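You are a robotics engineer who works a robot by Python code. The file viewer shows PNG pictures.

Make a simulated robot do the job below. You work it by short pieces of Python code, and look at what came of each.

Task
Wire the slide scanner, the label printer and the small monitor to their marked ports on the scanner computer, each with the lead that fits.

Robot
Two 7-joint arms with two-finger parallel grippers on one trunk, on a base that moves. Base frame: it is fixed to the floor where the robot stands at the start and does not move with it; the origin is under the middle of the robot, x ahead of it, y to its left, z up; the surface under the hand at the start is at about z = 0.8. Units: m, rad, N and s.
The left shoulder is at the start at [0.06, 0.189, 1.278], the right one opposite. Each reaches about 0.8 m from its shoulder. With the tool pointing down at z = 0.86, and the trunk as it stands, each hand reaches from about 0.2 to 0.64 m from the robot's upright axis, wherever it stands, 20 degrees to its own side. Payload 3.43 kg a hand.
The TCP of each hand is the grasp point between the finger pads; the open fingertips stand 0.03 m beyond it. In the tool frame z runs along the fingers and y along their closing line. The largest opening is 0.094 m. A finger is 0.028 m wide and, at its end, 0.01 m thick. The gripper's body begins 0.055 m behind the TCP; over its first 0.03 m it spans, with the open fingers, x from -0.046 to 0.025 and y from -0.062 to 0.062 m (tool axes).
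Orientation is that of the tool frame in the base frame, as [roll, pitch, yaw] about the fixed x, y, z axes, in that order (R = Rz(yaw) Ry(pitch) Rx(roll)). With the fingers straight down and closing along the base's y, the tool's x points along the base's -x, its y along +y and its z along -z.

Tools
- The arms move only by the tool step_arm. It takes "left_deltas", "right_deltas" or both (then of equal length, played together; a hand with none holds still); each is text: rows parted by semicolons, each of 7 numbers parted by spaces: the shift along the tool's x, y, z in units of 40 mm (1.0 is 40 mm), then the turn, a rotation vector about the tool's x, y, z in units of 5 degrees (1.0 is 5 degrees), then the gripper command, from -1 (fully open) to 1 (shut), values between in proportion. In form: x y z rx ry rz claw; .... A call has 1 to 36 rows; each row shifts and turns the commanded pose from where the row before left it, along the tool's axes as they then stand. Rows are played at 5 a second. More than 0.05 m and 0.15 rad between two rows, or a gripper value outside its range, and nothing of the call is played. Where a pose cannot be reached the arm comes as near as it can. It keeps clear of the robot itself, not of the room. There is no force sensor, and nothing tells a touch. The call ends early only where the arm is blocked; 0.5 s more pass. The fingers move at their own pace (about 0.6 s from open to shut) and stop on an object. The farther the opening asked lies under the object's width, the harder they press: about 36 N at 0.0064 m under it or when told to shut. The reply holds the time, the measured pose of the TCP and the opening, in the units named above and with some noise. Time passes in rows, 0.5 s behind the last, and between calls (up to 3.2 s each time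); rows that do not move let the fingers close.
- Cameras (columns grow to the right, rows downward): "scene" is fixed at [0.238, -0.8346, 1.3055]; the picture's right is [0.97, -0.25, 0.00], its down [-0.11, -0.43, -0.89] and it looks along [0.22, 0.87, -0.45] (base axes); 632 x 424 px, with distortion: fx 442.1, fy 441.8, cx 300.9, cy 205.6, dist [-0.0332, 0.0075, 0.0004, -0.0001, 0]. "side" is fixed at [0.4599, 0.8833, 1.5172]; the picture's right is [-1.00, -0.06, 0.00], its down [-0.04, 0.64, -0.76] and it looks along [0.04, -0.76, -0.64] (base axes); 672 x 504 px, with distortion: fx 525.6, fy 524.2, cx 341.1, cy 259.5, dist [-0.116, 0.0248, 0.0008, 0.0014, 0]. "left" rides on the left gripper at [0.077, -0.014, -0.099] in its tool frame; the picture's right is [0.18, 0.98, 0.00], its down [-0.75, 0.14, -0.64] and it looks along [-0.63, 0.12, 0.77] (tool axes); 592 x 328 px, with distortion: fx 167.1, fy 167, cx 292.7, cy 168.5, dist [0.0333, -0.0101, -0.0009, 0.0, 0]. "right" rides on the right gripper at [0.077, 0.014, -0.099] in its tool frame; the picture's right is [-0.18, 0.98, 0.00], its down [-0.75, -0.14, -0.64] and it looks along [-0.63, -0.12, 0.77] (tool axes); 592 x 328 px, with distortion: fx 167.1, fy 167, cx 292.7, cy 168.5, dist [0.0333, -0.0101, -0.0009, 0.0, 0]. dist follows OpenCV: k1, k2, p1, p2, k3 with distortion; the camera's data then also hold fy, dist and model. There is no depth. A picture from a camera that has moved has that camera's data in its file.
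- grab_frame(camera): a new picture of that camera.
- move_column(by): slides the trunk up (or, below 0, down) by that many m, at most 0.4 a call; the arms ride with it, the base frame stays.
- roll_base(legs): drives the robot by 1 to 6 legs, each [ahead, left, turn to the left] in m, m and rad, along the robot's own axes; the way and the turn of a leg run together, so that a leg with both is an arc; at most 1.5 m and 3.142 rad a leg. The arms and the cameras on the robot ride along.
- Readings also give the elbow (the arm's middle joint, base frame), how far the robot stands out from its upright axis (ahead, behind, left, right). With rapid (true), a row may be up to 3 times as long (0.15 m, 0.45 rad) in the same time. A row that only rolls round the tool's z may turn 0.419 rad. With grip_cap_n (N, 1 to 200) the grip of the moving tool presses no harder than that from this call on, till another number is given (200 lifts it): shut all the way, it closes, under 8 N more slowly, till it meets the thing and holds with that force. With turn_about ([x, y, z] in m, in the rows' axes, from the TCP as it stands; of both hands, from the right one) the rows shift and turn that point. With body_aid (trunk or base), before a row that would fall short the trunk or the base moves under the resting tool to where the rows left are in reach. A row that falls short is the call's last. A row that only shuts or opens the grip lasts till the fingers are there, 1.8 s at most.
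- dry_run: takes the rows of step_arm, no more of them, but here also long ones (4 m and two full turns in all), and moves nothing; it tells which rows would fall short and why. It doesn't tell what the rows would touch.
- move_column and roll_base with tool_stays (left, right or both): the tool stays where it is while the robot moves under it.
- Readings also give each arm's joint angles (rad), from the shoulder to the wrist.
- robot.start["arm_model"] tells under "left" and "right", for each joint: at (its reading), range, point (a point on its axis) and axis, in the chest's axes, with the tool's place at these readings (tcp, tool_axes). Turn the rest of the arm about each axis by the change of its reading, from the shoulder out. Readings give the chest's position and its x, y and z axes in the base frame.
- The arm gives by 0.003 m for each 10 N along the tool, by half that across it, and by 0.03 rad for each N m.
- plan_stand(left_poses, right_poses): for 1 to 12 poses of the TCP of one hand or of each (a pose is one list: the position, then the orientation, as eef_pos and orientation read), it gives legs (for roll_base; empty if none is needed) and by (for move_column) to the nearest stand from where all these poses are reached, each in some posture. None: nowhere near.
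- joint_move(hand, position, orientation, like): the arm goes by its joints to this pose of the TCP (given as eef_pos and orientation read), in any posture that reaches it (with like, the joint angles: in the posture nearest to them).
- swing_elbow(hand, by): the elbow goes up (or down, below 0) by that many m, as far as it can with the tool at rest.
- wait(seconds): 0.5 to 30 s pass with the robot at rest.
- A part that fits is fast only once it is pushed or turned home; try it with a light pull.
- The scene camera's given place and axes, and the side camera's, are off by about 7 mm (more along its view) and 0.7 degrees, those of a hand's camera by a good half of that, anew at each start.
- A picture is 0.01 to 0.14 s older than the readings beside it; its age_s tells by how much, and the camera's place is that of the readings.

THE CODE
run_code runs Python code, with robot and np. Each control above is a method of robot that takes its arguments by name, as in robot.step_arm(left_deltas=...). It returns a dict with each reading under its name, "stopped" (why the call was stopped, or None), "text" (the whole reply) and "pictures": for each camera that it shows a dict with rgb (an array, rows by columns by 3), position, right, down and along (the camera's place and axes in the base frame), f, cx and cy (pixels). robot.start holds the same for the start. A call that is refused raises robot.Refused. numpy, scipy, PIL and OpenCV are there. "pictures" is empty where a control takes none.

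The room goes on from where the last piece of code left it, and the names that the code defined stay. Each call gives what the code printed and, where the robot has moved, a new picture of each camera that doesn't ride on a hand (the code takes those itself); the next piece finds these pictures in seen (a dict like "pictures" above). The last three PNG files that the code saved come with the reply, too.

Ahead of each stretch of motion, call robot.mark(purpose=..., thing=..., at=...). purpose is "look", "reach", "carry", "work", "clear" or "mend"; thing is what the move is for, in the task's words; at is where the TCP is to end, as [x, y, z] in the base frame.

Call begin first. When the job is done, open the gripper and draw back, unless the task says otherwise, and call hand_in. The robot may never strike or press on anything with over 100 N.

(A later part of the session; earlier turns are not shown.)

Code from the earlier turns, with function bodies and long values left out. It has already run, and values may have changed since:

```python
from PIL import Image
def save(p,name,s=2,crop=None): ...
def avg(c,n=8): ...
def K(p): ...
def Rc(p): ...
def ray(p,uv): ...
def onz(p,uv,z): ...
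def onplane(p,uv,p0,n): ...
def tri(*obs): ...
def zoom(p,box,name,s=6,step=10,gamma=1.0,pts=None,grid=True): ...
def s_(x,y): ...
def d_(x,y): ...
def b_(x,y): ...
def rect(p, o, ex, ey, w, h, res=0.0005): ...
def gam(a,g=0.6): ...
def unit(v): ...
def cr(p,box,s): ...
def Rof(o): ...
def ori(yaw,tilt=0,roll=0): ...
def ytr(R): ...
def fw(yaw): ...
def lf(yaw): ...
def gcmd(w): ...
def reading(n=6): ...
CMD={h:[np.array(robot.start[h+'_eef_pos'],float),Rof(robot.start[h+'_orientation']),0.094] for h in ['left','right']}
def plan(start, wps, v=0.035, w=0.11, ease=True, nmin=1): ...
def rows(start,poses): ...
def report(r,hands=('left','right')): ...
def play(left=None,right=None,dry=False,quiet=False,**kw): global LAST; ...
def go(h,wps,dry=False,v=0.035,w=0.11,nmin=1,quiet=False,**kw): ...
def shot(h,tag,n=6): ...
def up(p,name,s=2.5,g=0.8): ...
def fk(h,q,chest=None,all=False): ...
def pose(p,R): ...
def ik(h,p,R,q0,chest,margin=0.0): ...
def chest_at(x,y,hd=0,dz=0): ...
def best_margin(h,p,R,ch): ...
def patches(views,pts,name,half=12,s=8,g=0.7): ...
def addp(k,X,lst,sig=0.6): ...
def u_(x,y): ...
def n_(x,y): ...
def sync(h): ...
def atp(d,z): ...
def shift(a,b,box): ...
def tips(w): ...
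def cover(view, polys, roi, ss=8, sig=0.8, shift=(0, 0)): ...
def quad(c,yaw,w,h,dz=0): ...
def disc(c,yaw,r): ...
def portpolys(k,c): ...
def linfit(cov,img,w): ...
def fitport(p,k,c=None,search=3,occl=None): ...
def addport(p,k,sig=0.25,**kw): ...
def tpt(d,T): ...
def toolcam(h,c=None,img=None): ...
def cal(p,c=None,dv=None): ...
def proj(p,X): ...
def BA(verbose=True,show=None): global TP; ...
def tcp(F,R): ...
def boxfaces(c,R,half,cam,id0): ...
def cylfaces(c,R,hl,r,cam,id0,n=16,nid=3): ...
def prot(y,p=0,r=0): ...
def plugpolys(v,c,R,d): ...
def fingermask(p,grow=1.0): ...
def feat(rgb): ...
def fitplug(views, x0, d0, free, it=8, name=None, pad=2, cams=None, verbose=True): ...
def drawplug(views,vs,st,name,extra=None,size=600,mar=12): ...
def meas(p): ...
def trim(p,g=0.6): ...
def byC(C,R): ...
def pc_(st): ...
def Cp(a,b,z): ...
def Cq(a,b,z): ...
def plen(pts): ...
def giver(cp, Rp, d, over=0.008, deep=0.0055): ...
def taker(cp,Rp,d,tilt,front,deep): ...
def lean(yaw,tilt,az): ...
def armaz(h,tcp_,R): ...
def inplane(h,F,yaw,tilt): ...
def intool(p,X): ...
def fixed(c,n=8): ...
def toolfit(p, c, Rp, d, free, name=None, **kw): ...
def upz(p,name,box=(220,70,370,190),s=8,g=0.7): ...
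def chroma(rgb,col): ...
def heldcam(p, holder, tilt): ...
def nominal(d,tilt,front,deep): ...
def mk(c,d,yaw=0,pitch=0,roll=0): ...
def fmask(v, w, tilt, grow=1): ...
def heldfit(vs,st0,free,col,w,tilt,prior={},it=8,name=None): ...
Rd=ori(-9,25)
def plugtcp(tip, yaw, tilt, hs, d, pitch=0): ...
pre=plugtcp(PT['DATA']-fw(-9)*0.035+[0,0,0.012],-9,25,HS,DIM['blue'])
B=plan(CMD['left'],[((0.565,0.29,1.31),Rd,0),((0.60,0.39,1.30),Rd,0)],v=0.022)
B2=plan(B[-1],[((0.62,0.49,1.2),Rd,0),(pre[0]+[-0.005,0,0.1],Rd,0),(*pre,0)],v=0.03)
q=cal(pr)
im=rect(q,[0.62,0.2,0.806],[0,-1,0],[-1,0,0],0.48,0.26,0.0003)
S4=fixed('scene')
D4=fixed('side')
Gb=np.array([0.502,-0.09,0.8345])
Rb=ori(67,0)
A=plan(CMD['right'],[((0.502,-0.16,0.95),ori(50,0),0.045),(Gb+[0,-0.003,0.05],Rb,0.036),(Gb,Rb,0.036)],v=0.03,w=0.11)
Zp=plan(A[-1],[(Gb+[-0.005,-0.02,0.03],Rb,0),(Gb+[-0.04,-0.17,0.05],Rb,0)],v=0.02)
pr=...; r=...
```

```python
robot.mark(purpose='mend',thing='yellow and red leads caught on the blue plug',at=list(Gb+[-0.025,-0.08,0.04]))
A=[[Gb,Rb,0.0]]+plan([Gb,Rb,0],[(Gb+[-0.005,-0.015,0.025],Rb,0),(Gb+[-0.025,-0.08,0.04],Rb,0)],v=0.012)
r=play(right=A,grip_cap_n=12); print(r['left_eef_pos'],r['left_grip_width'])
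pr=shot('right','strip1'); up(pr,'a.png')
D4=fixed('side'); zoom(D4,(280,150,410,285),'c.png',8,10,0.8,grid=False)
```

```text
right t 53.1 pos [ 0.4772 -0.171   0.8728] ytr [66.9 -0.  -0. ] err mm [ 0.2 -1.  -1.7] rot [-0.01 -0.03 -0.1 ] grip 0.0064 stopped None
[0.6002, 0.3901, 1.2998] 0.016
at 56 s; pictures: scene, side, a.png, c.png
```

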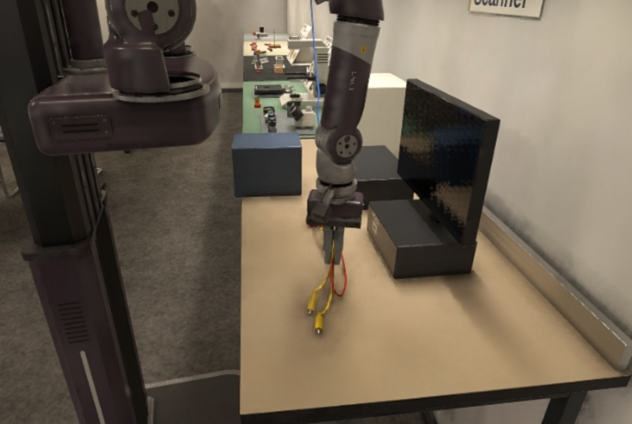

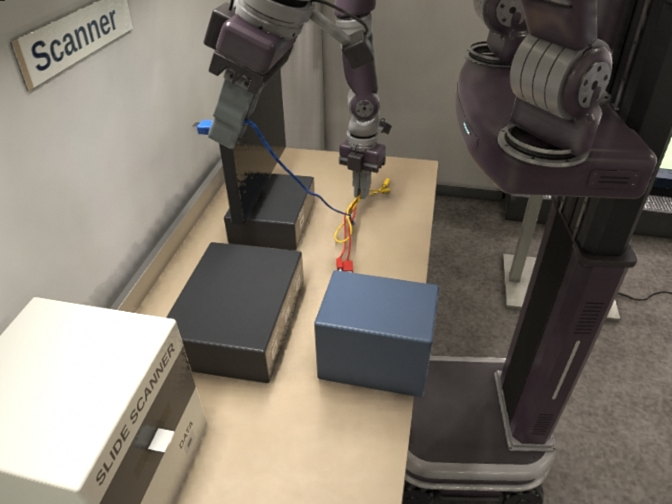

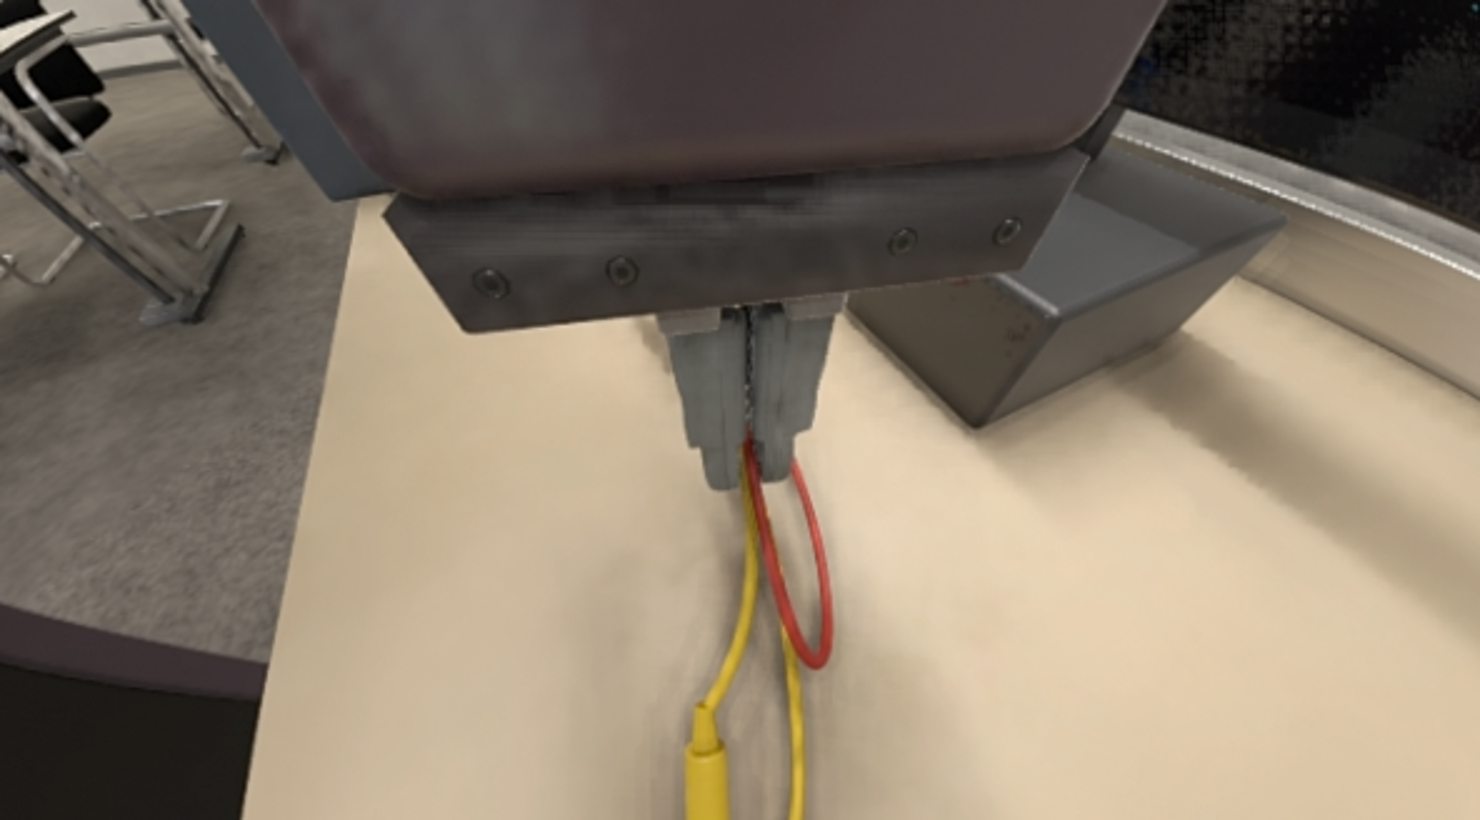

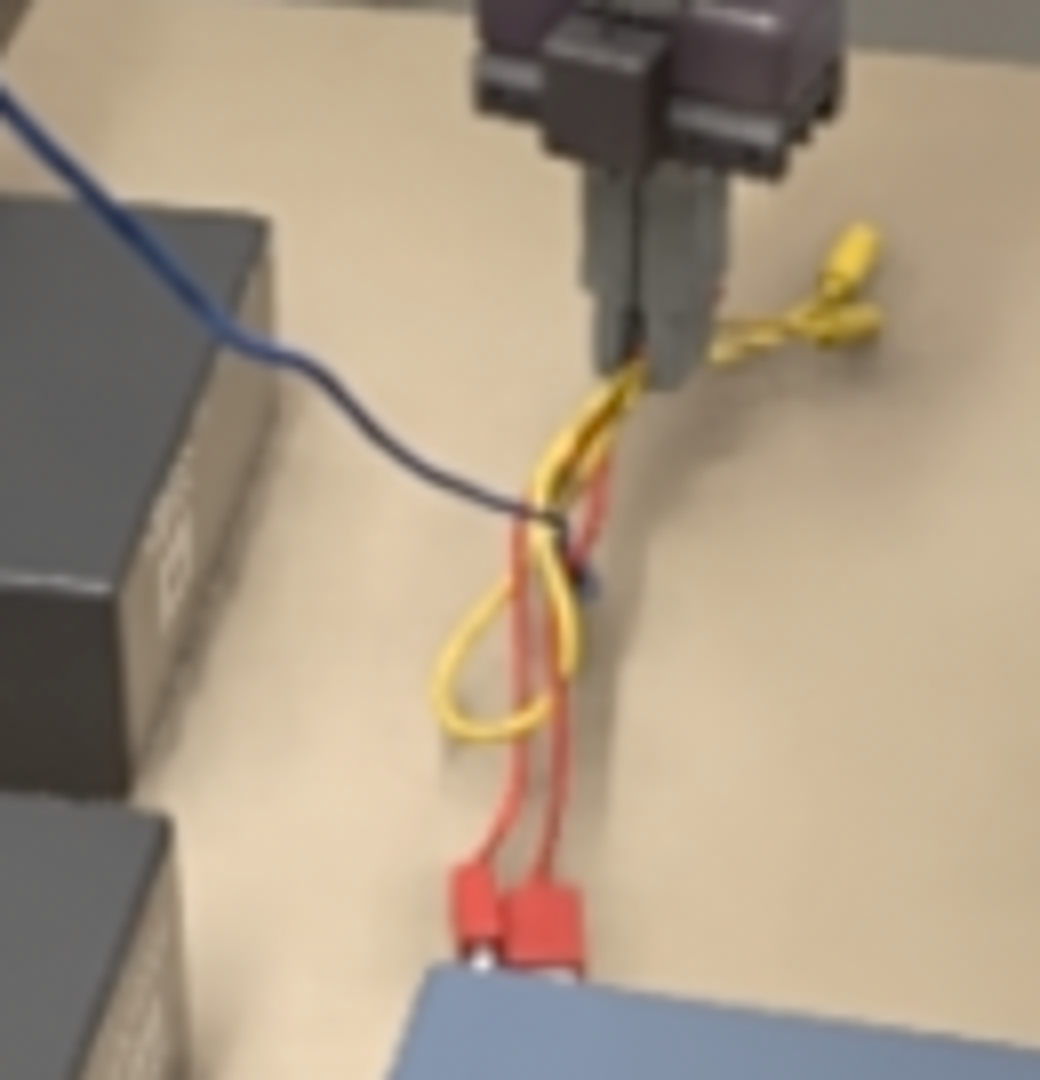

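```python
S4=fixed('scene',12);D4=fixed('side',16)
zoom(S4,(295,185,375,300),'b.png',10,10,0.55,grid=False); zoom(D4,(325,185,375,250),'c.png',18,10,0.6,grid=False)
pl_=shot('left','strip1'); up(pl_,'a.png')
```

```text
at 64 s; pictures: b.png, c.png, a.png
```

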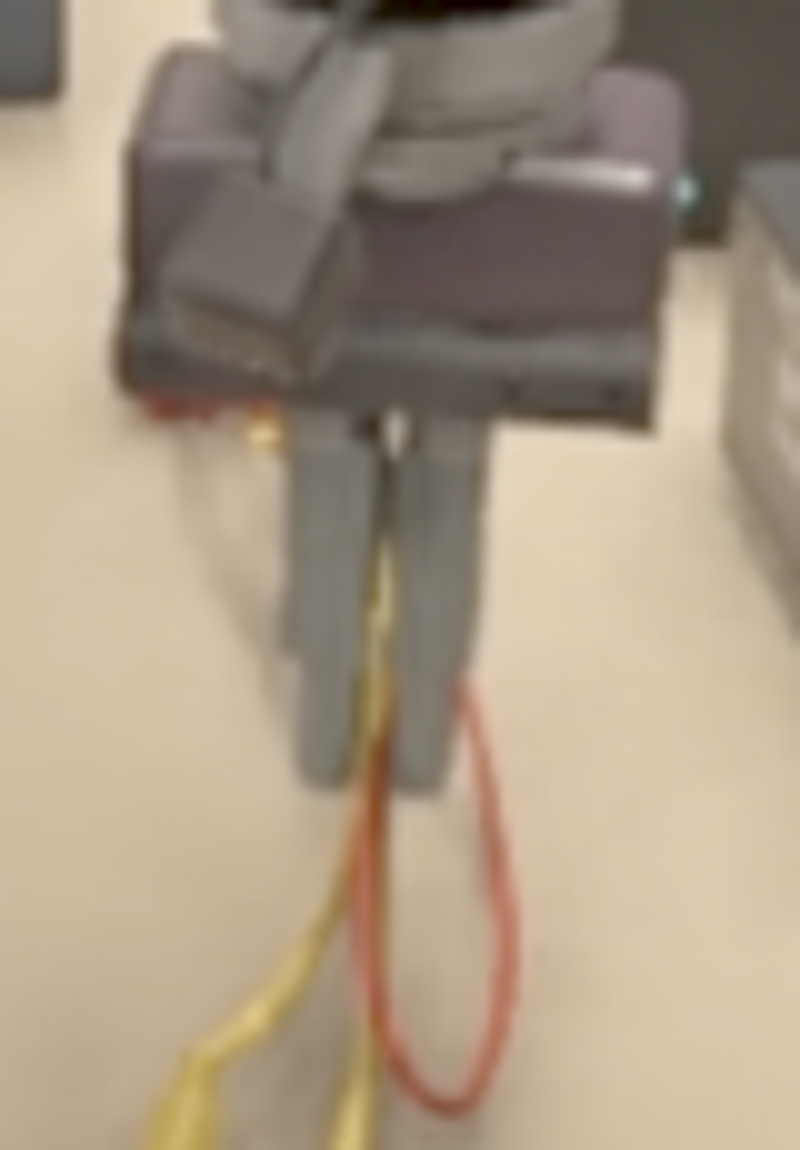

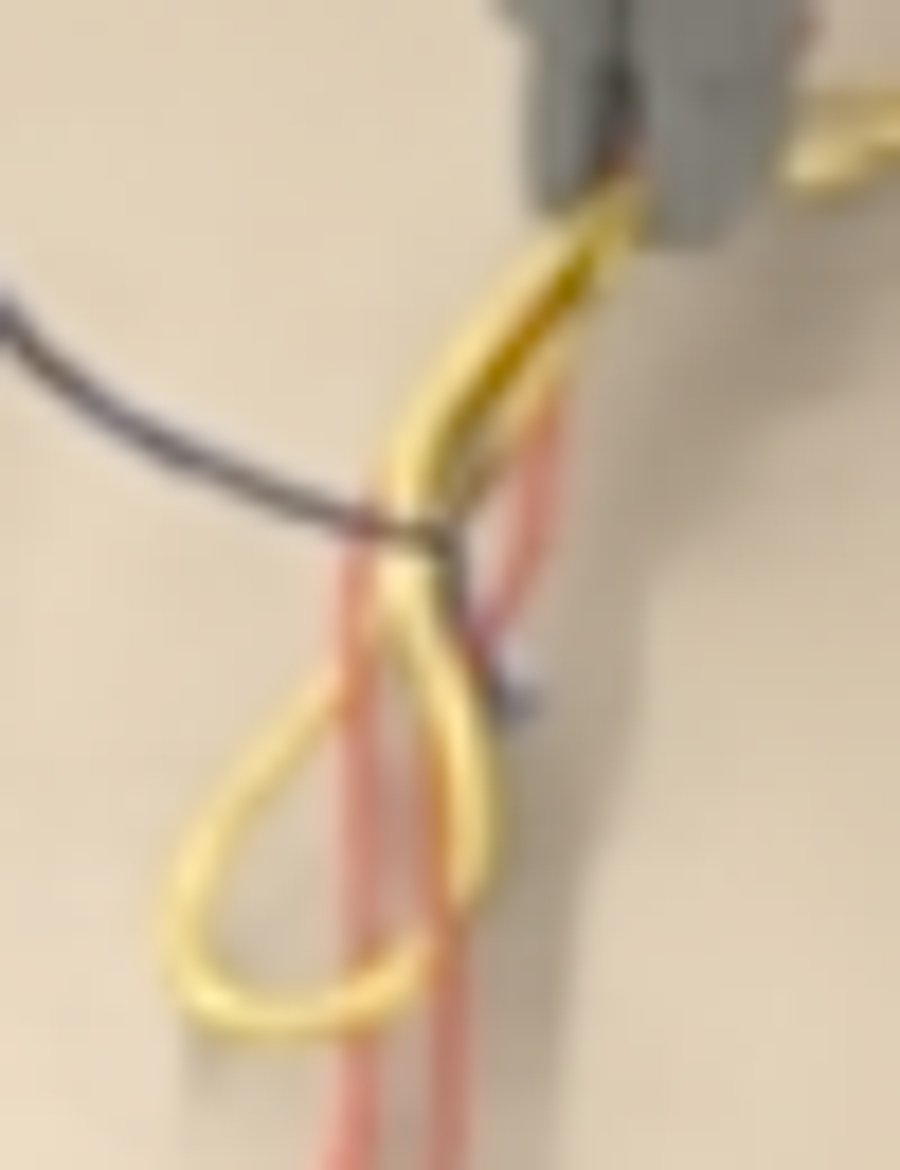

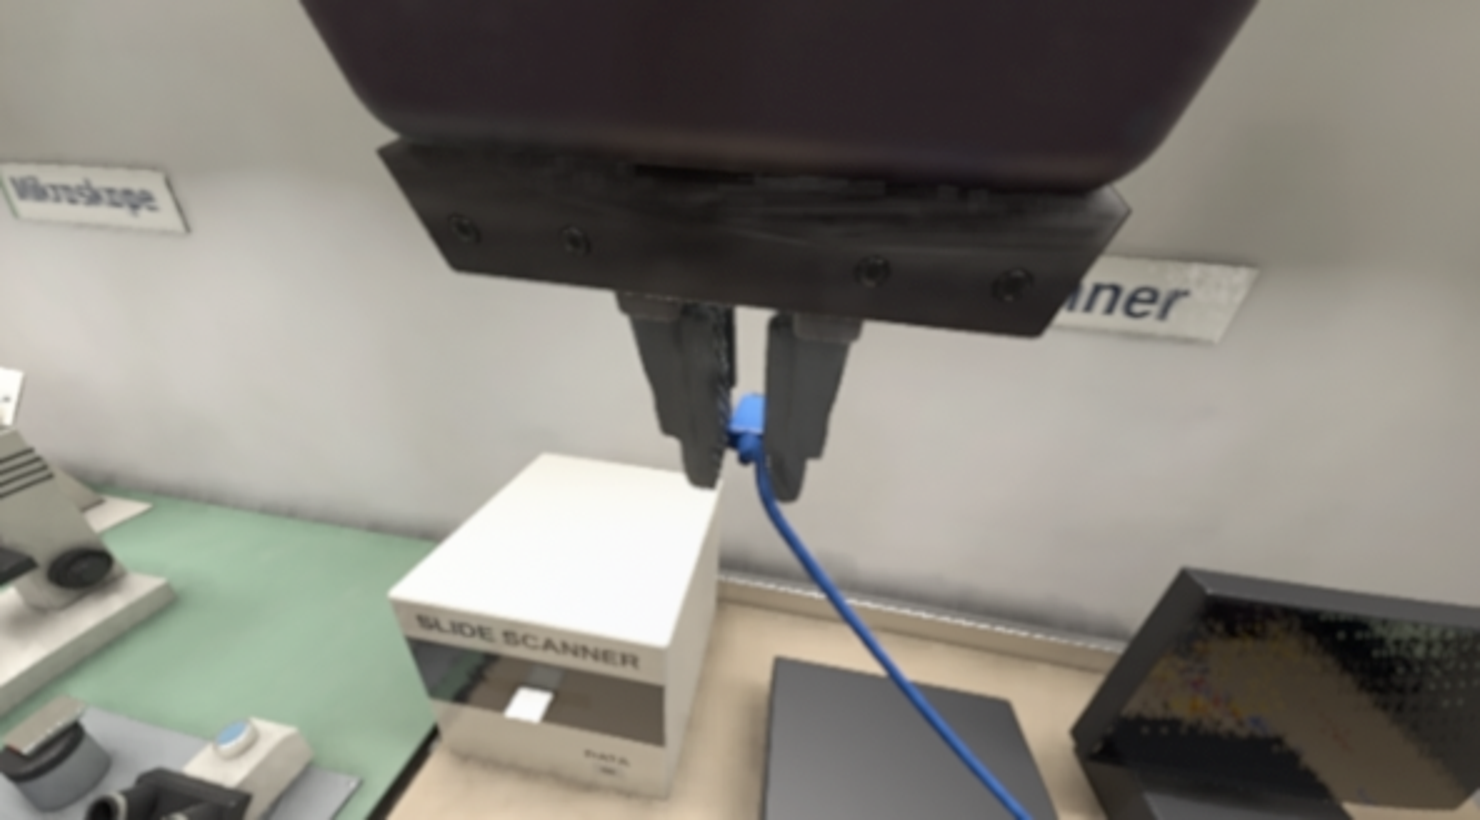

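```python
e=Gb+[-0.04,-0.15,0.012]
robot.mark(purpose='mend',thing='yellow and red leads caught on the blue plug',at=list(e))
r=go('right',[(e,Rb,0)],v=0.012); print(r['left_eef_pos'],r['left_grip_width'])
D4=fixed('side'); zoom(D4,(280,150,410,285),'c.png',8,10,0.8,grid=False)
```

```text
right t 66.2 pos [ 0.4631 -0.2399  0.8439] ytr [66.9  0.1  0.1] err mm [ 1.1  0.1 -2.6] rot [ 0.14  0.04 -0.1 ] grip 0.0064 stopped None
[0.6003, 0.3898, 1.2997] 0.016
at 68 s; pictures: scene, side, c.png
```

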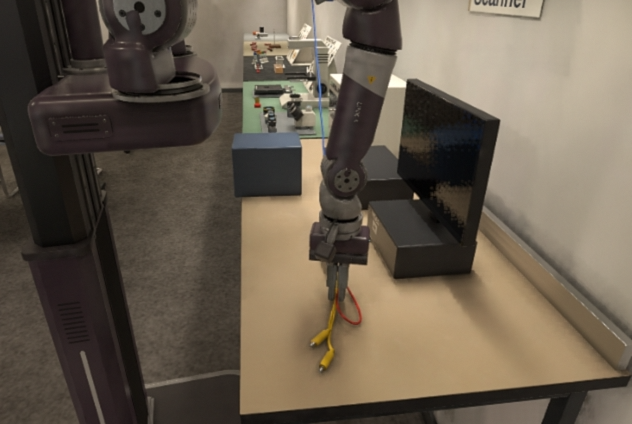

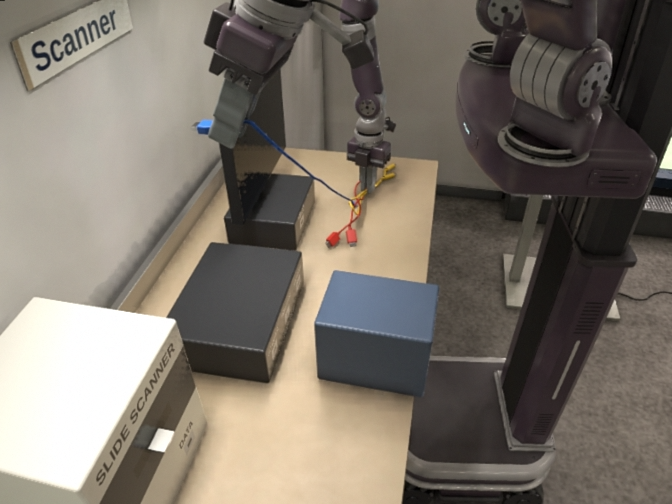

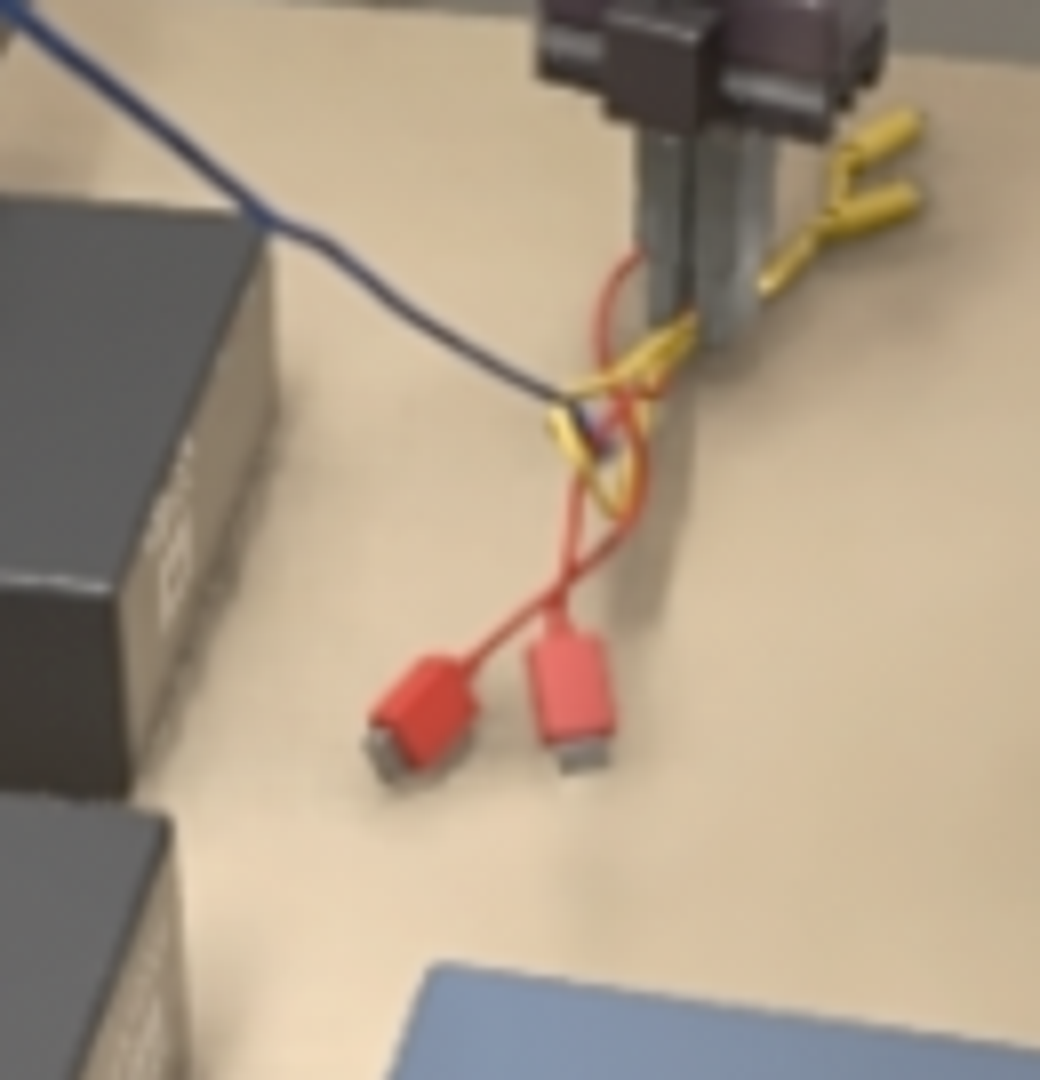

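```python
zoom(D4,(330,180,380,235),'a.png',18,10,0.6,grid=False)
e=Gb+[-0.045,-0.18,0.012]
robot.mark(purpose='mend',thing='yellow and red leads caught on the blue plug',at=list(e))
r=go('right',[(e,Rb,0)],v=0.008); print(r['left_eef_pos'],r['left_grip_width'])
D4=fixed('side'); zoom(D4,(280,150,410,285),'c.png',8,10,0.8,grid=False)
```

```text
right t 69.4 pos [ 0.4582 -0.2695  0.8458] ytr [66.9  0.4  0.1] err mm [ 1.2  0.5 -0.7] rot [ 0.43 -0.02 -0.1 ] grip 0.0064 stopped None
[0.6007, 0.3891, 1.2991] 0.016
at 71 s; pictures: scene, side, a.png, c.png
```

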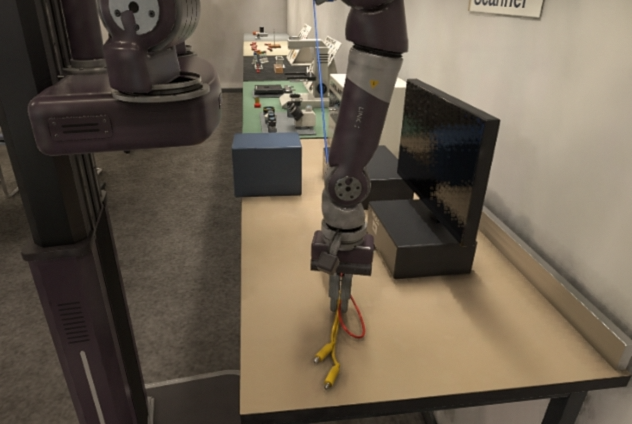

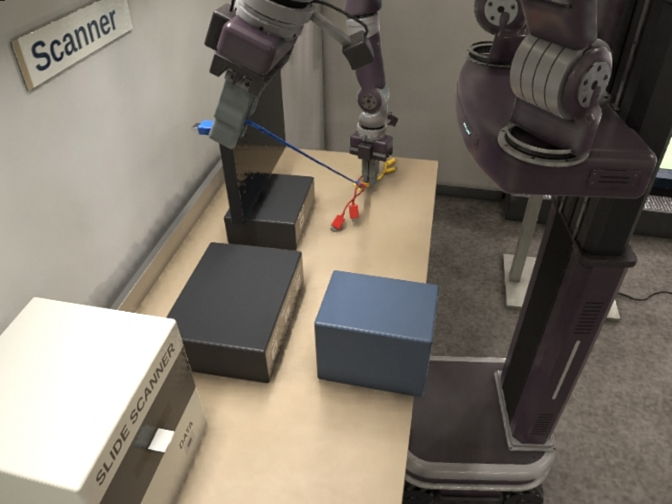

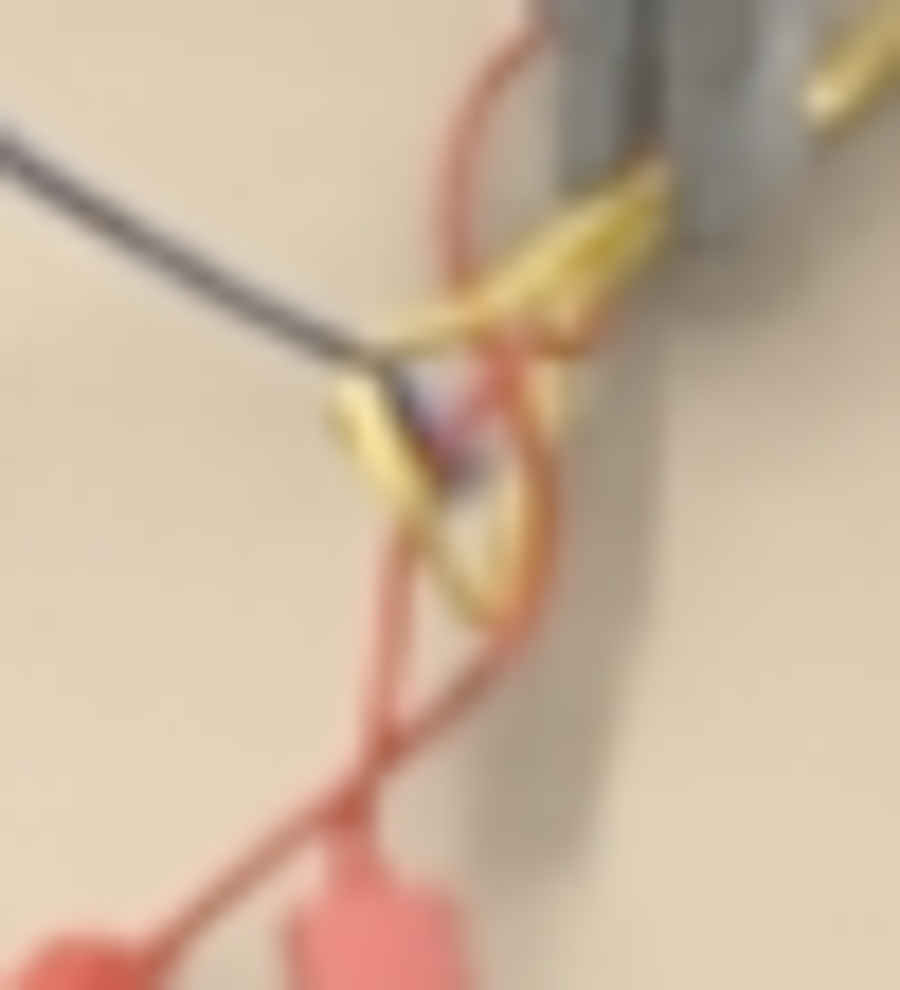

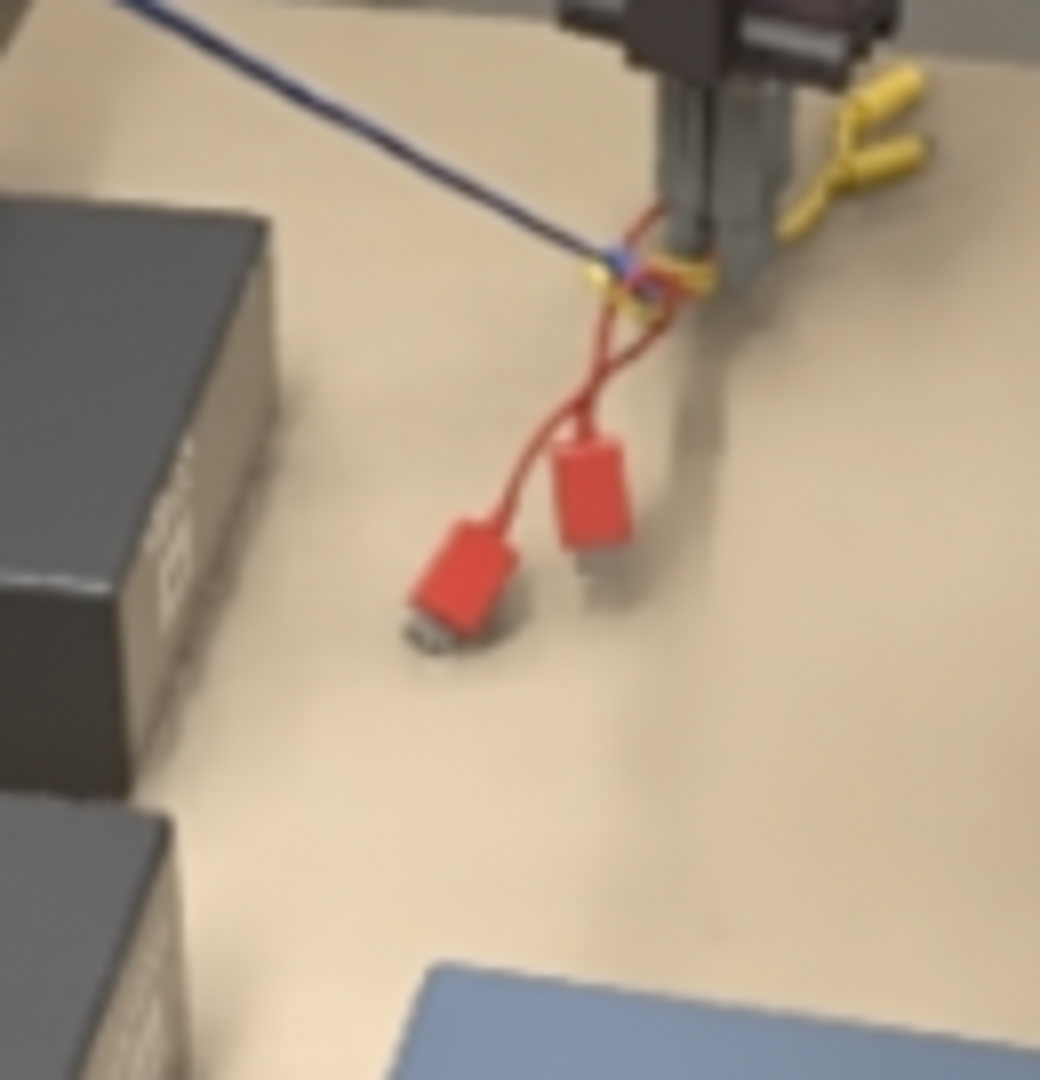

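```python
D4=fixed('side',16);S4=fixed('scene',12)
zoom(D4,(340,168,380,208),'a.png',24,10,0.7,grid=False)
zoom(S4,(300,130,380,330),'b.png',6,10,0.6,grid=False)
pr=shot('right','strip3'); up(pr,'c.png')
```

```text
at 79 s; pictures: a.png, b.png, c.png
```

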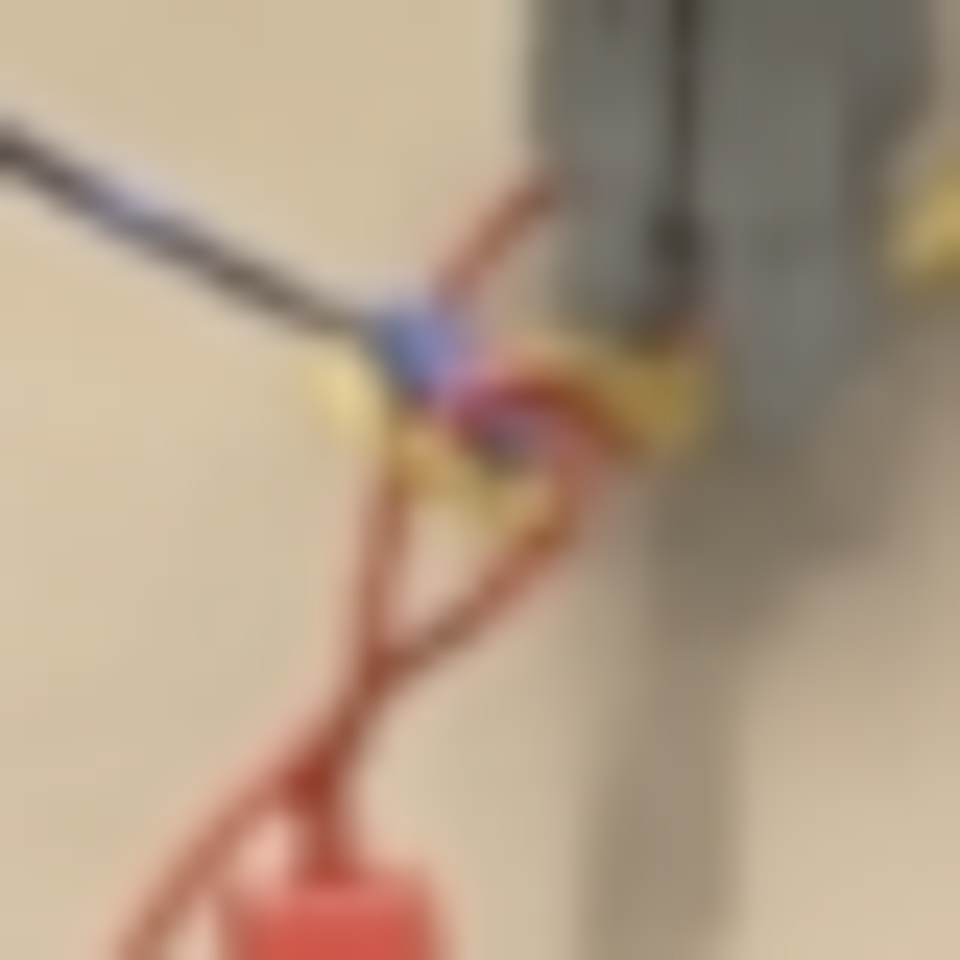

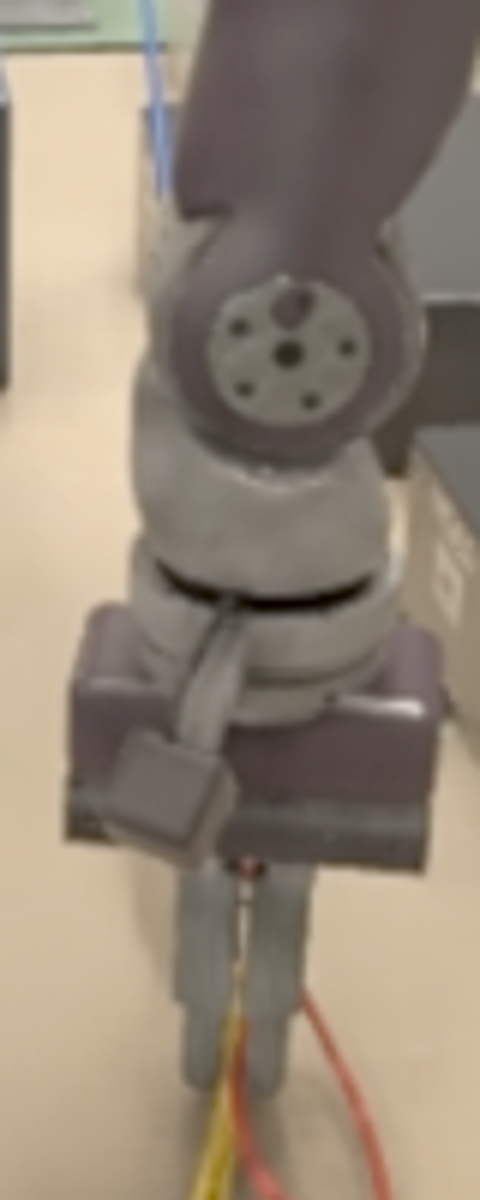

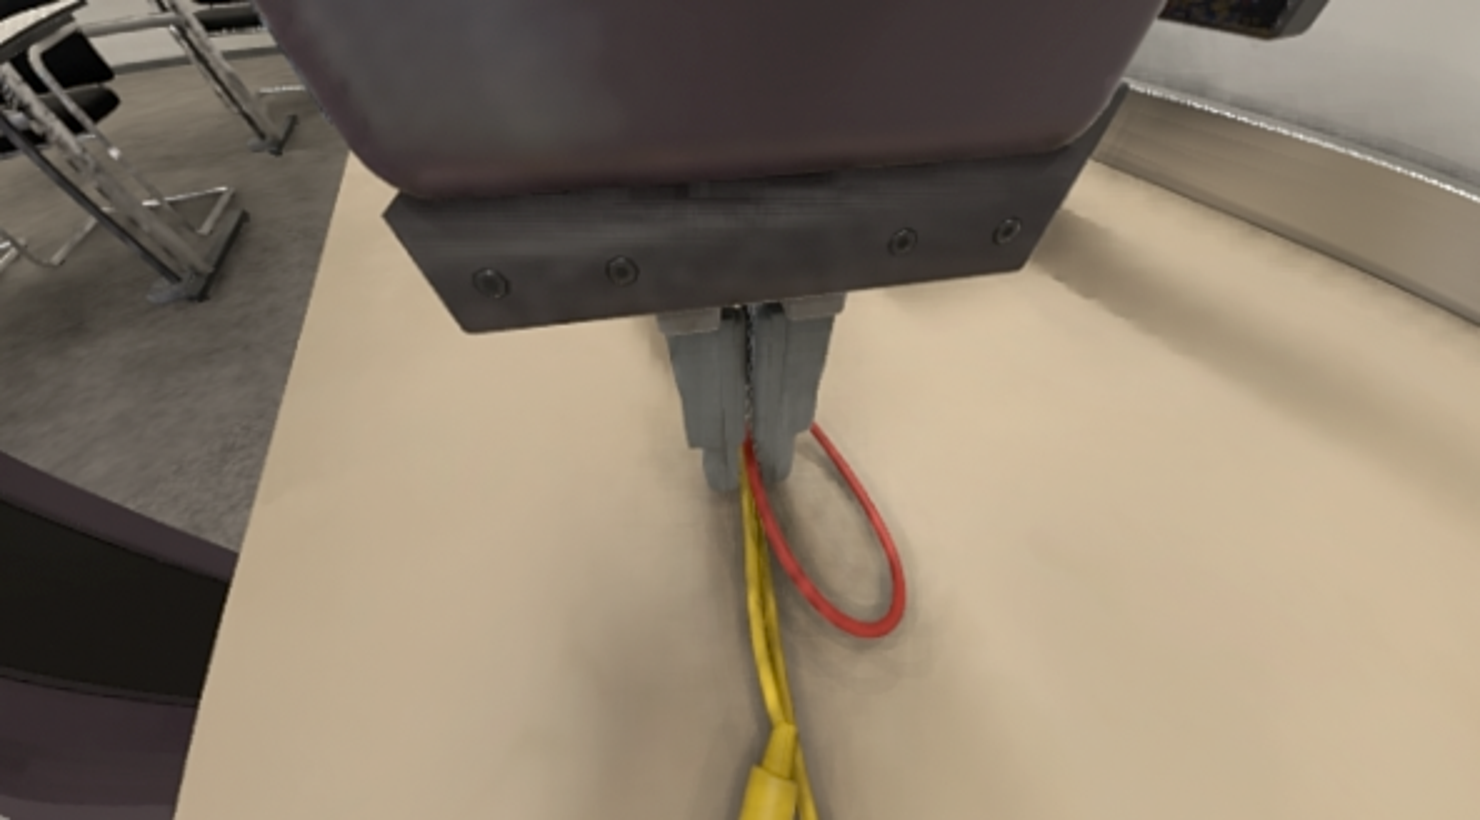

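```python
e=CMD['left'][0]+[0.003,0.015,0.005]
robot.mark(purpose='mend',thing='blue lead, drawn out of the heap',at=list(e))
r=go('left',[(e,Rd,0)],v=0.004); report(r,['right'])
D4=fixed('side'); zoom(D4,(280,150,410,285),'c.png',8,10,0.8,grid=False)
```

```text
left t 81.1 pos [0.6022 0.4018 1.3008] ytr [-8.9 25.  -0.6] err mm [-0.8 -3.2 -4.2] rot [-0.54  0.1   0.12] grip 0.0161 stopped None
right t 81.1 pos [ 0.4582 -0.2685  0.8462] ytr [67.   0.7  0.1] err mm [ 1.2  1.5 -0.3] rot [ 0.67 -0.18  0.01] grip 0.0064 stopped None
at 82 s; pictures: scene, side, c.png
```

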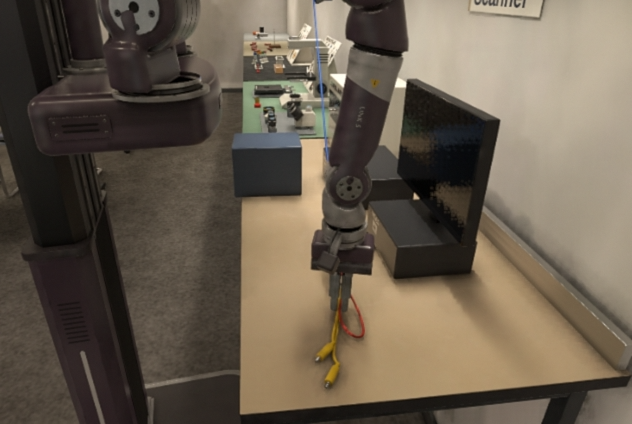

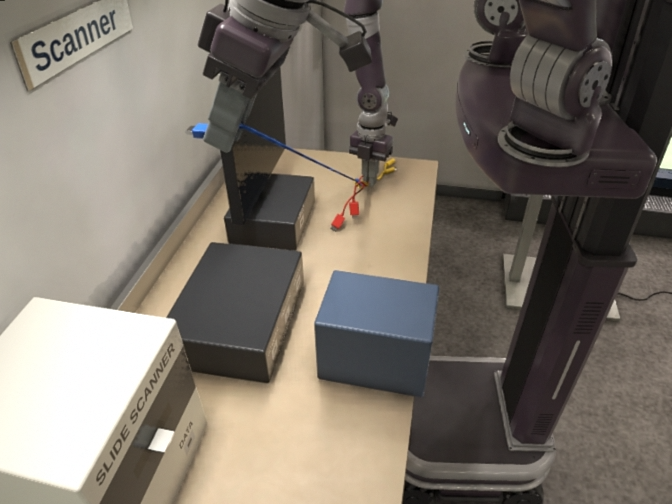

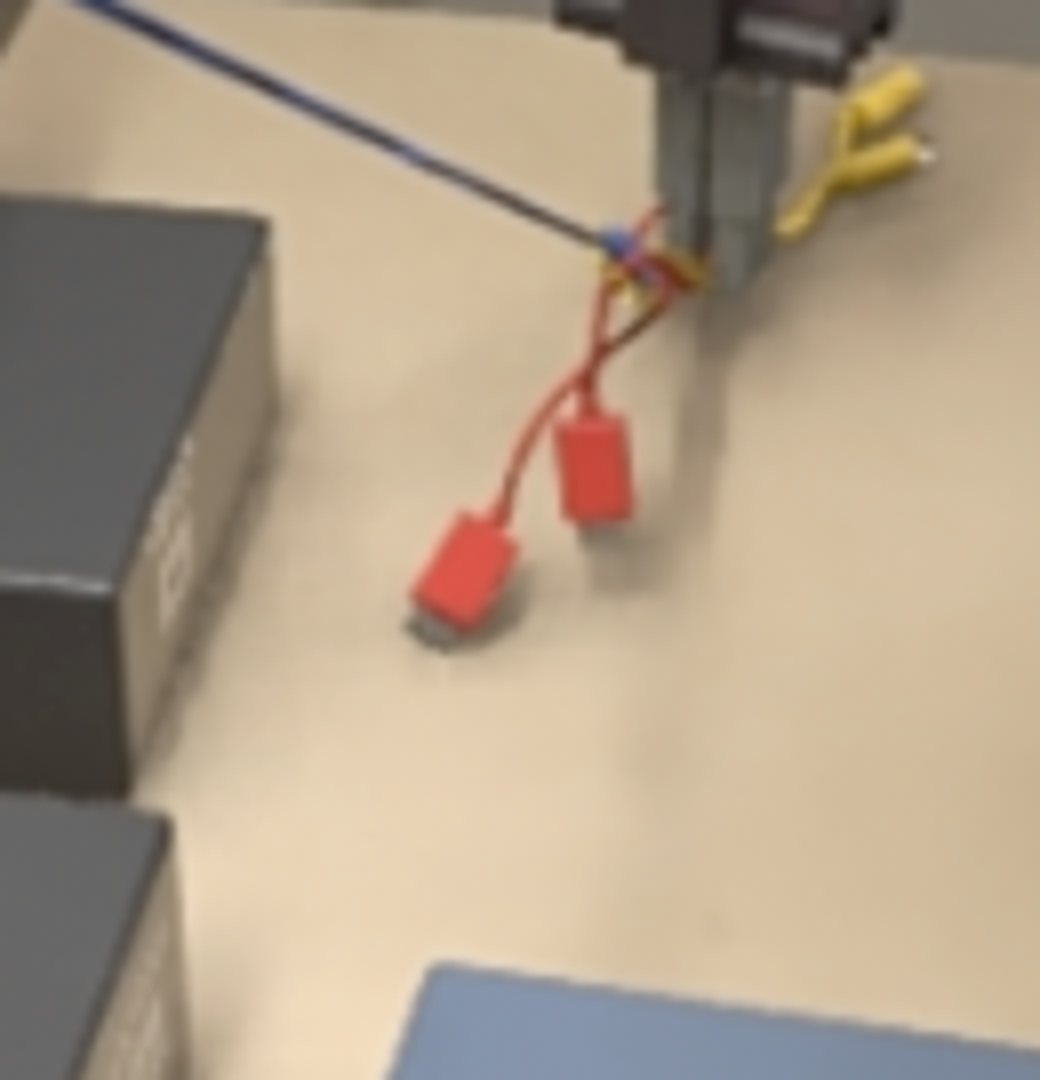

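```python
eL=np.array([0.60,0.39,1.24]); eR=Gb+[-0.035,-0.11,0.004]
robot.mark(purpose='mend',thing='blue lead, slackened',at=list(eL))
B=plan(CMD['left'],[(eL,Rd,0)],v=0.012); A=plan(CMD['right'],[(eR,Rb,0)],v=0.012)
r=play(left=B,right=A)
D4=fixed('side'); zoom(D4,(290,160,400,275),'c.png',10,10,0.8,grid=False)
```

```text
left t 84.8 pos [0.6006 0.3891 1.2395] ytr [-8.9 25.   0.1] err mm [ 0.6 -0.9 -0.5] rot [ 0.08 -0.05  0.07] grip 0.016 stopped None
right t 84.8 pos [ 0.4677 -0.2012  0.8375] ytr [66.9 -0.   0.1] err mm [ 0.7 -1.2 -1. ] rot [ 0.04  0.08 -0.1 ] grip 0.0063 stopped None
at 86 s; pictures: scene, side, c.png
```

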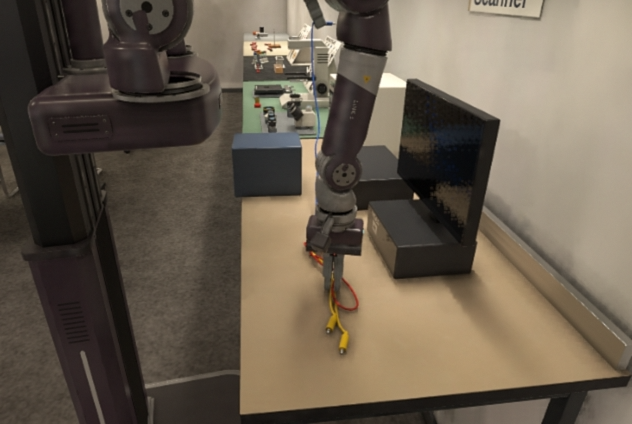

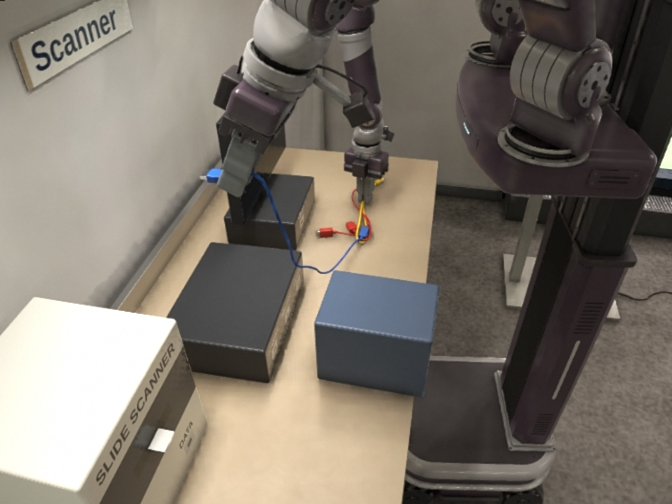

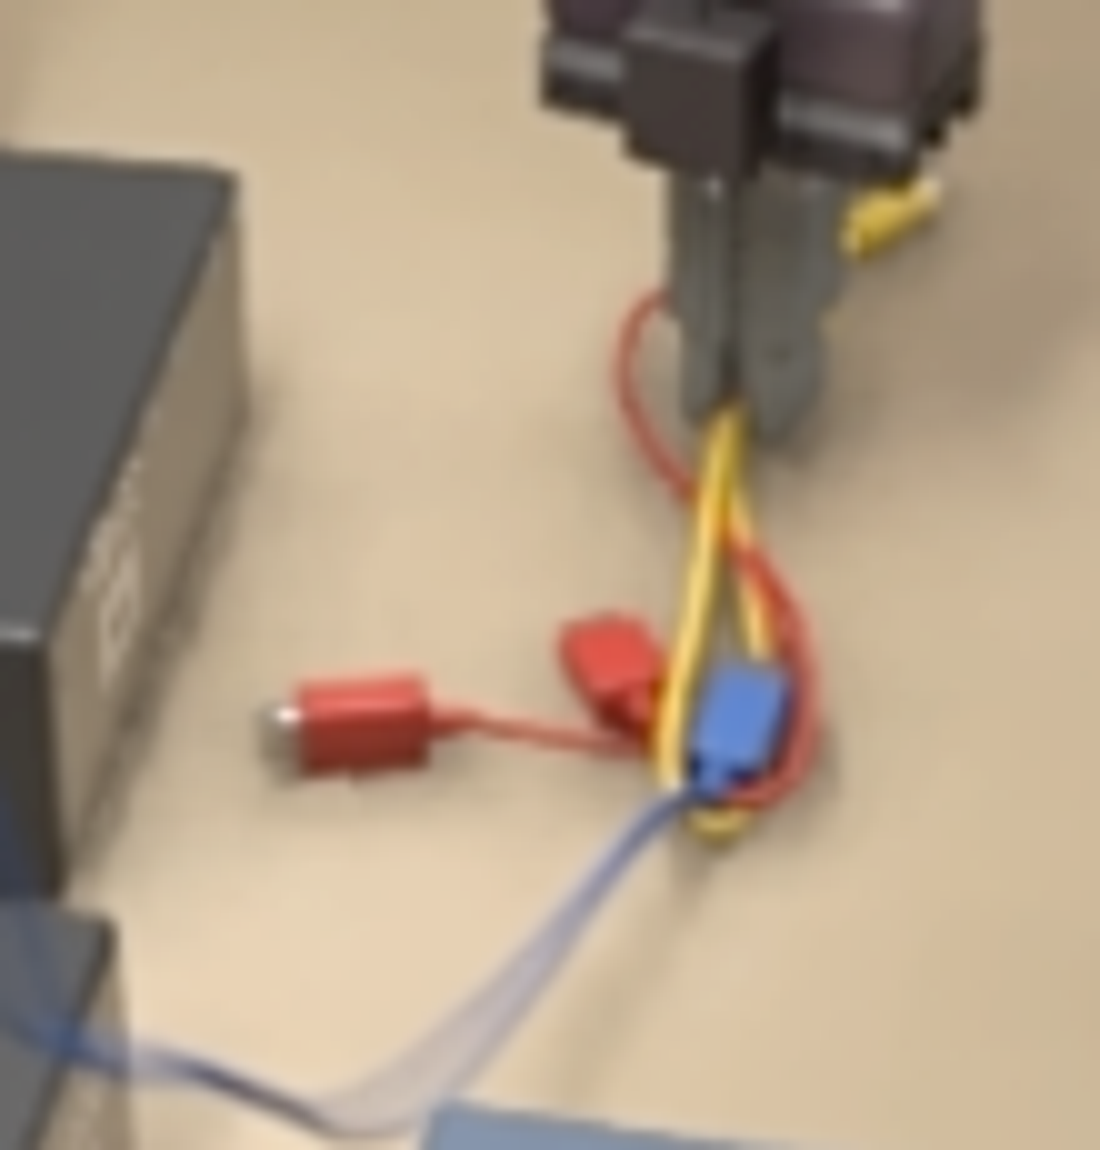

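```python
eL=np.array([0.62,0.50,1.235])
robot.mark(purpose='carry',thing='blue lead to the slide scanner',at=list(pre[0]))
r=go('left',[(eL,Rd,0)],v=0.018)
D4=fixed('side',4); zoom(D4,(290,160,400,275),'c.png',10,10,0.8,grid=False)
```

```text
left t 89.1 pos [0.6191 0.5003 1.2363] ytr [-8.9 25.   0.1] err mm [-0.9  0.3  1.3] rot [ 0.08 -0.05  0.07] grip 0.016 stopped None
at 90 s; pictures: scene, side, c.png
```

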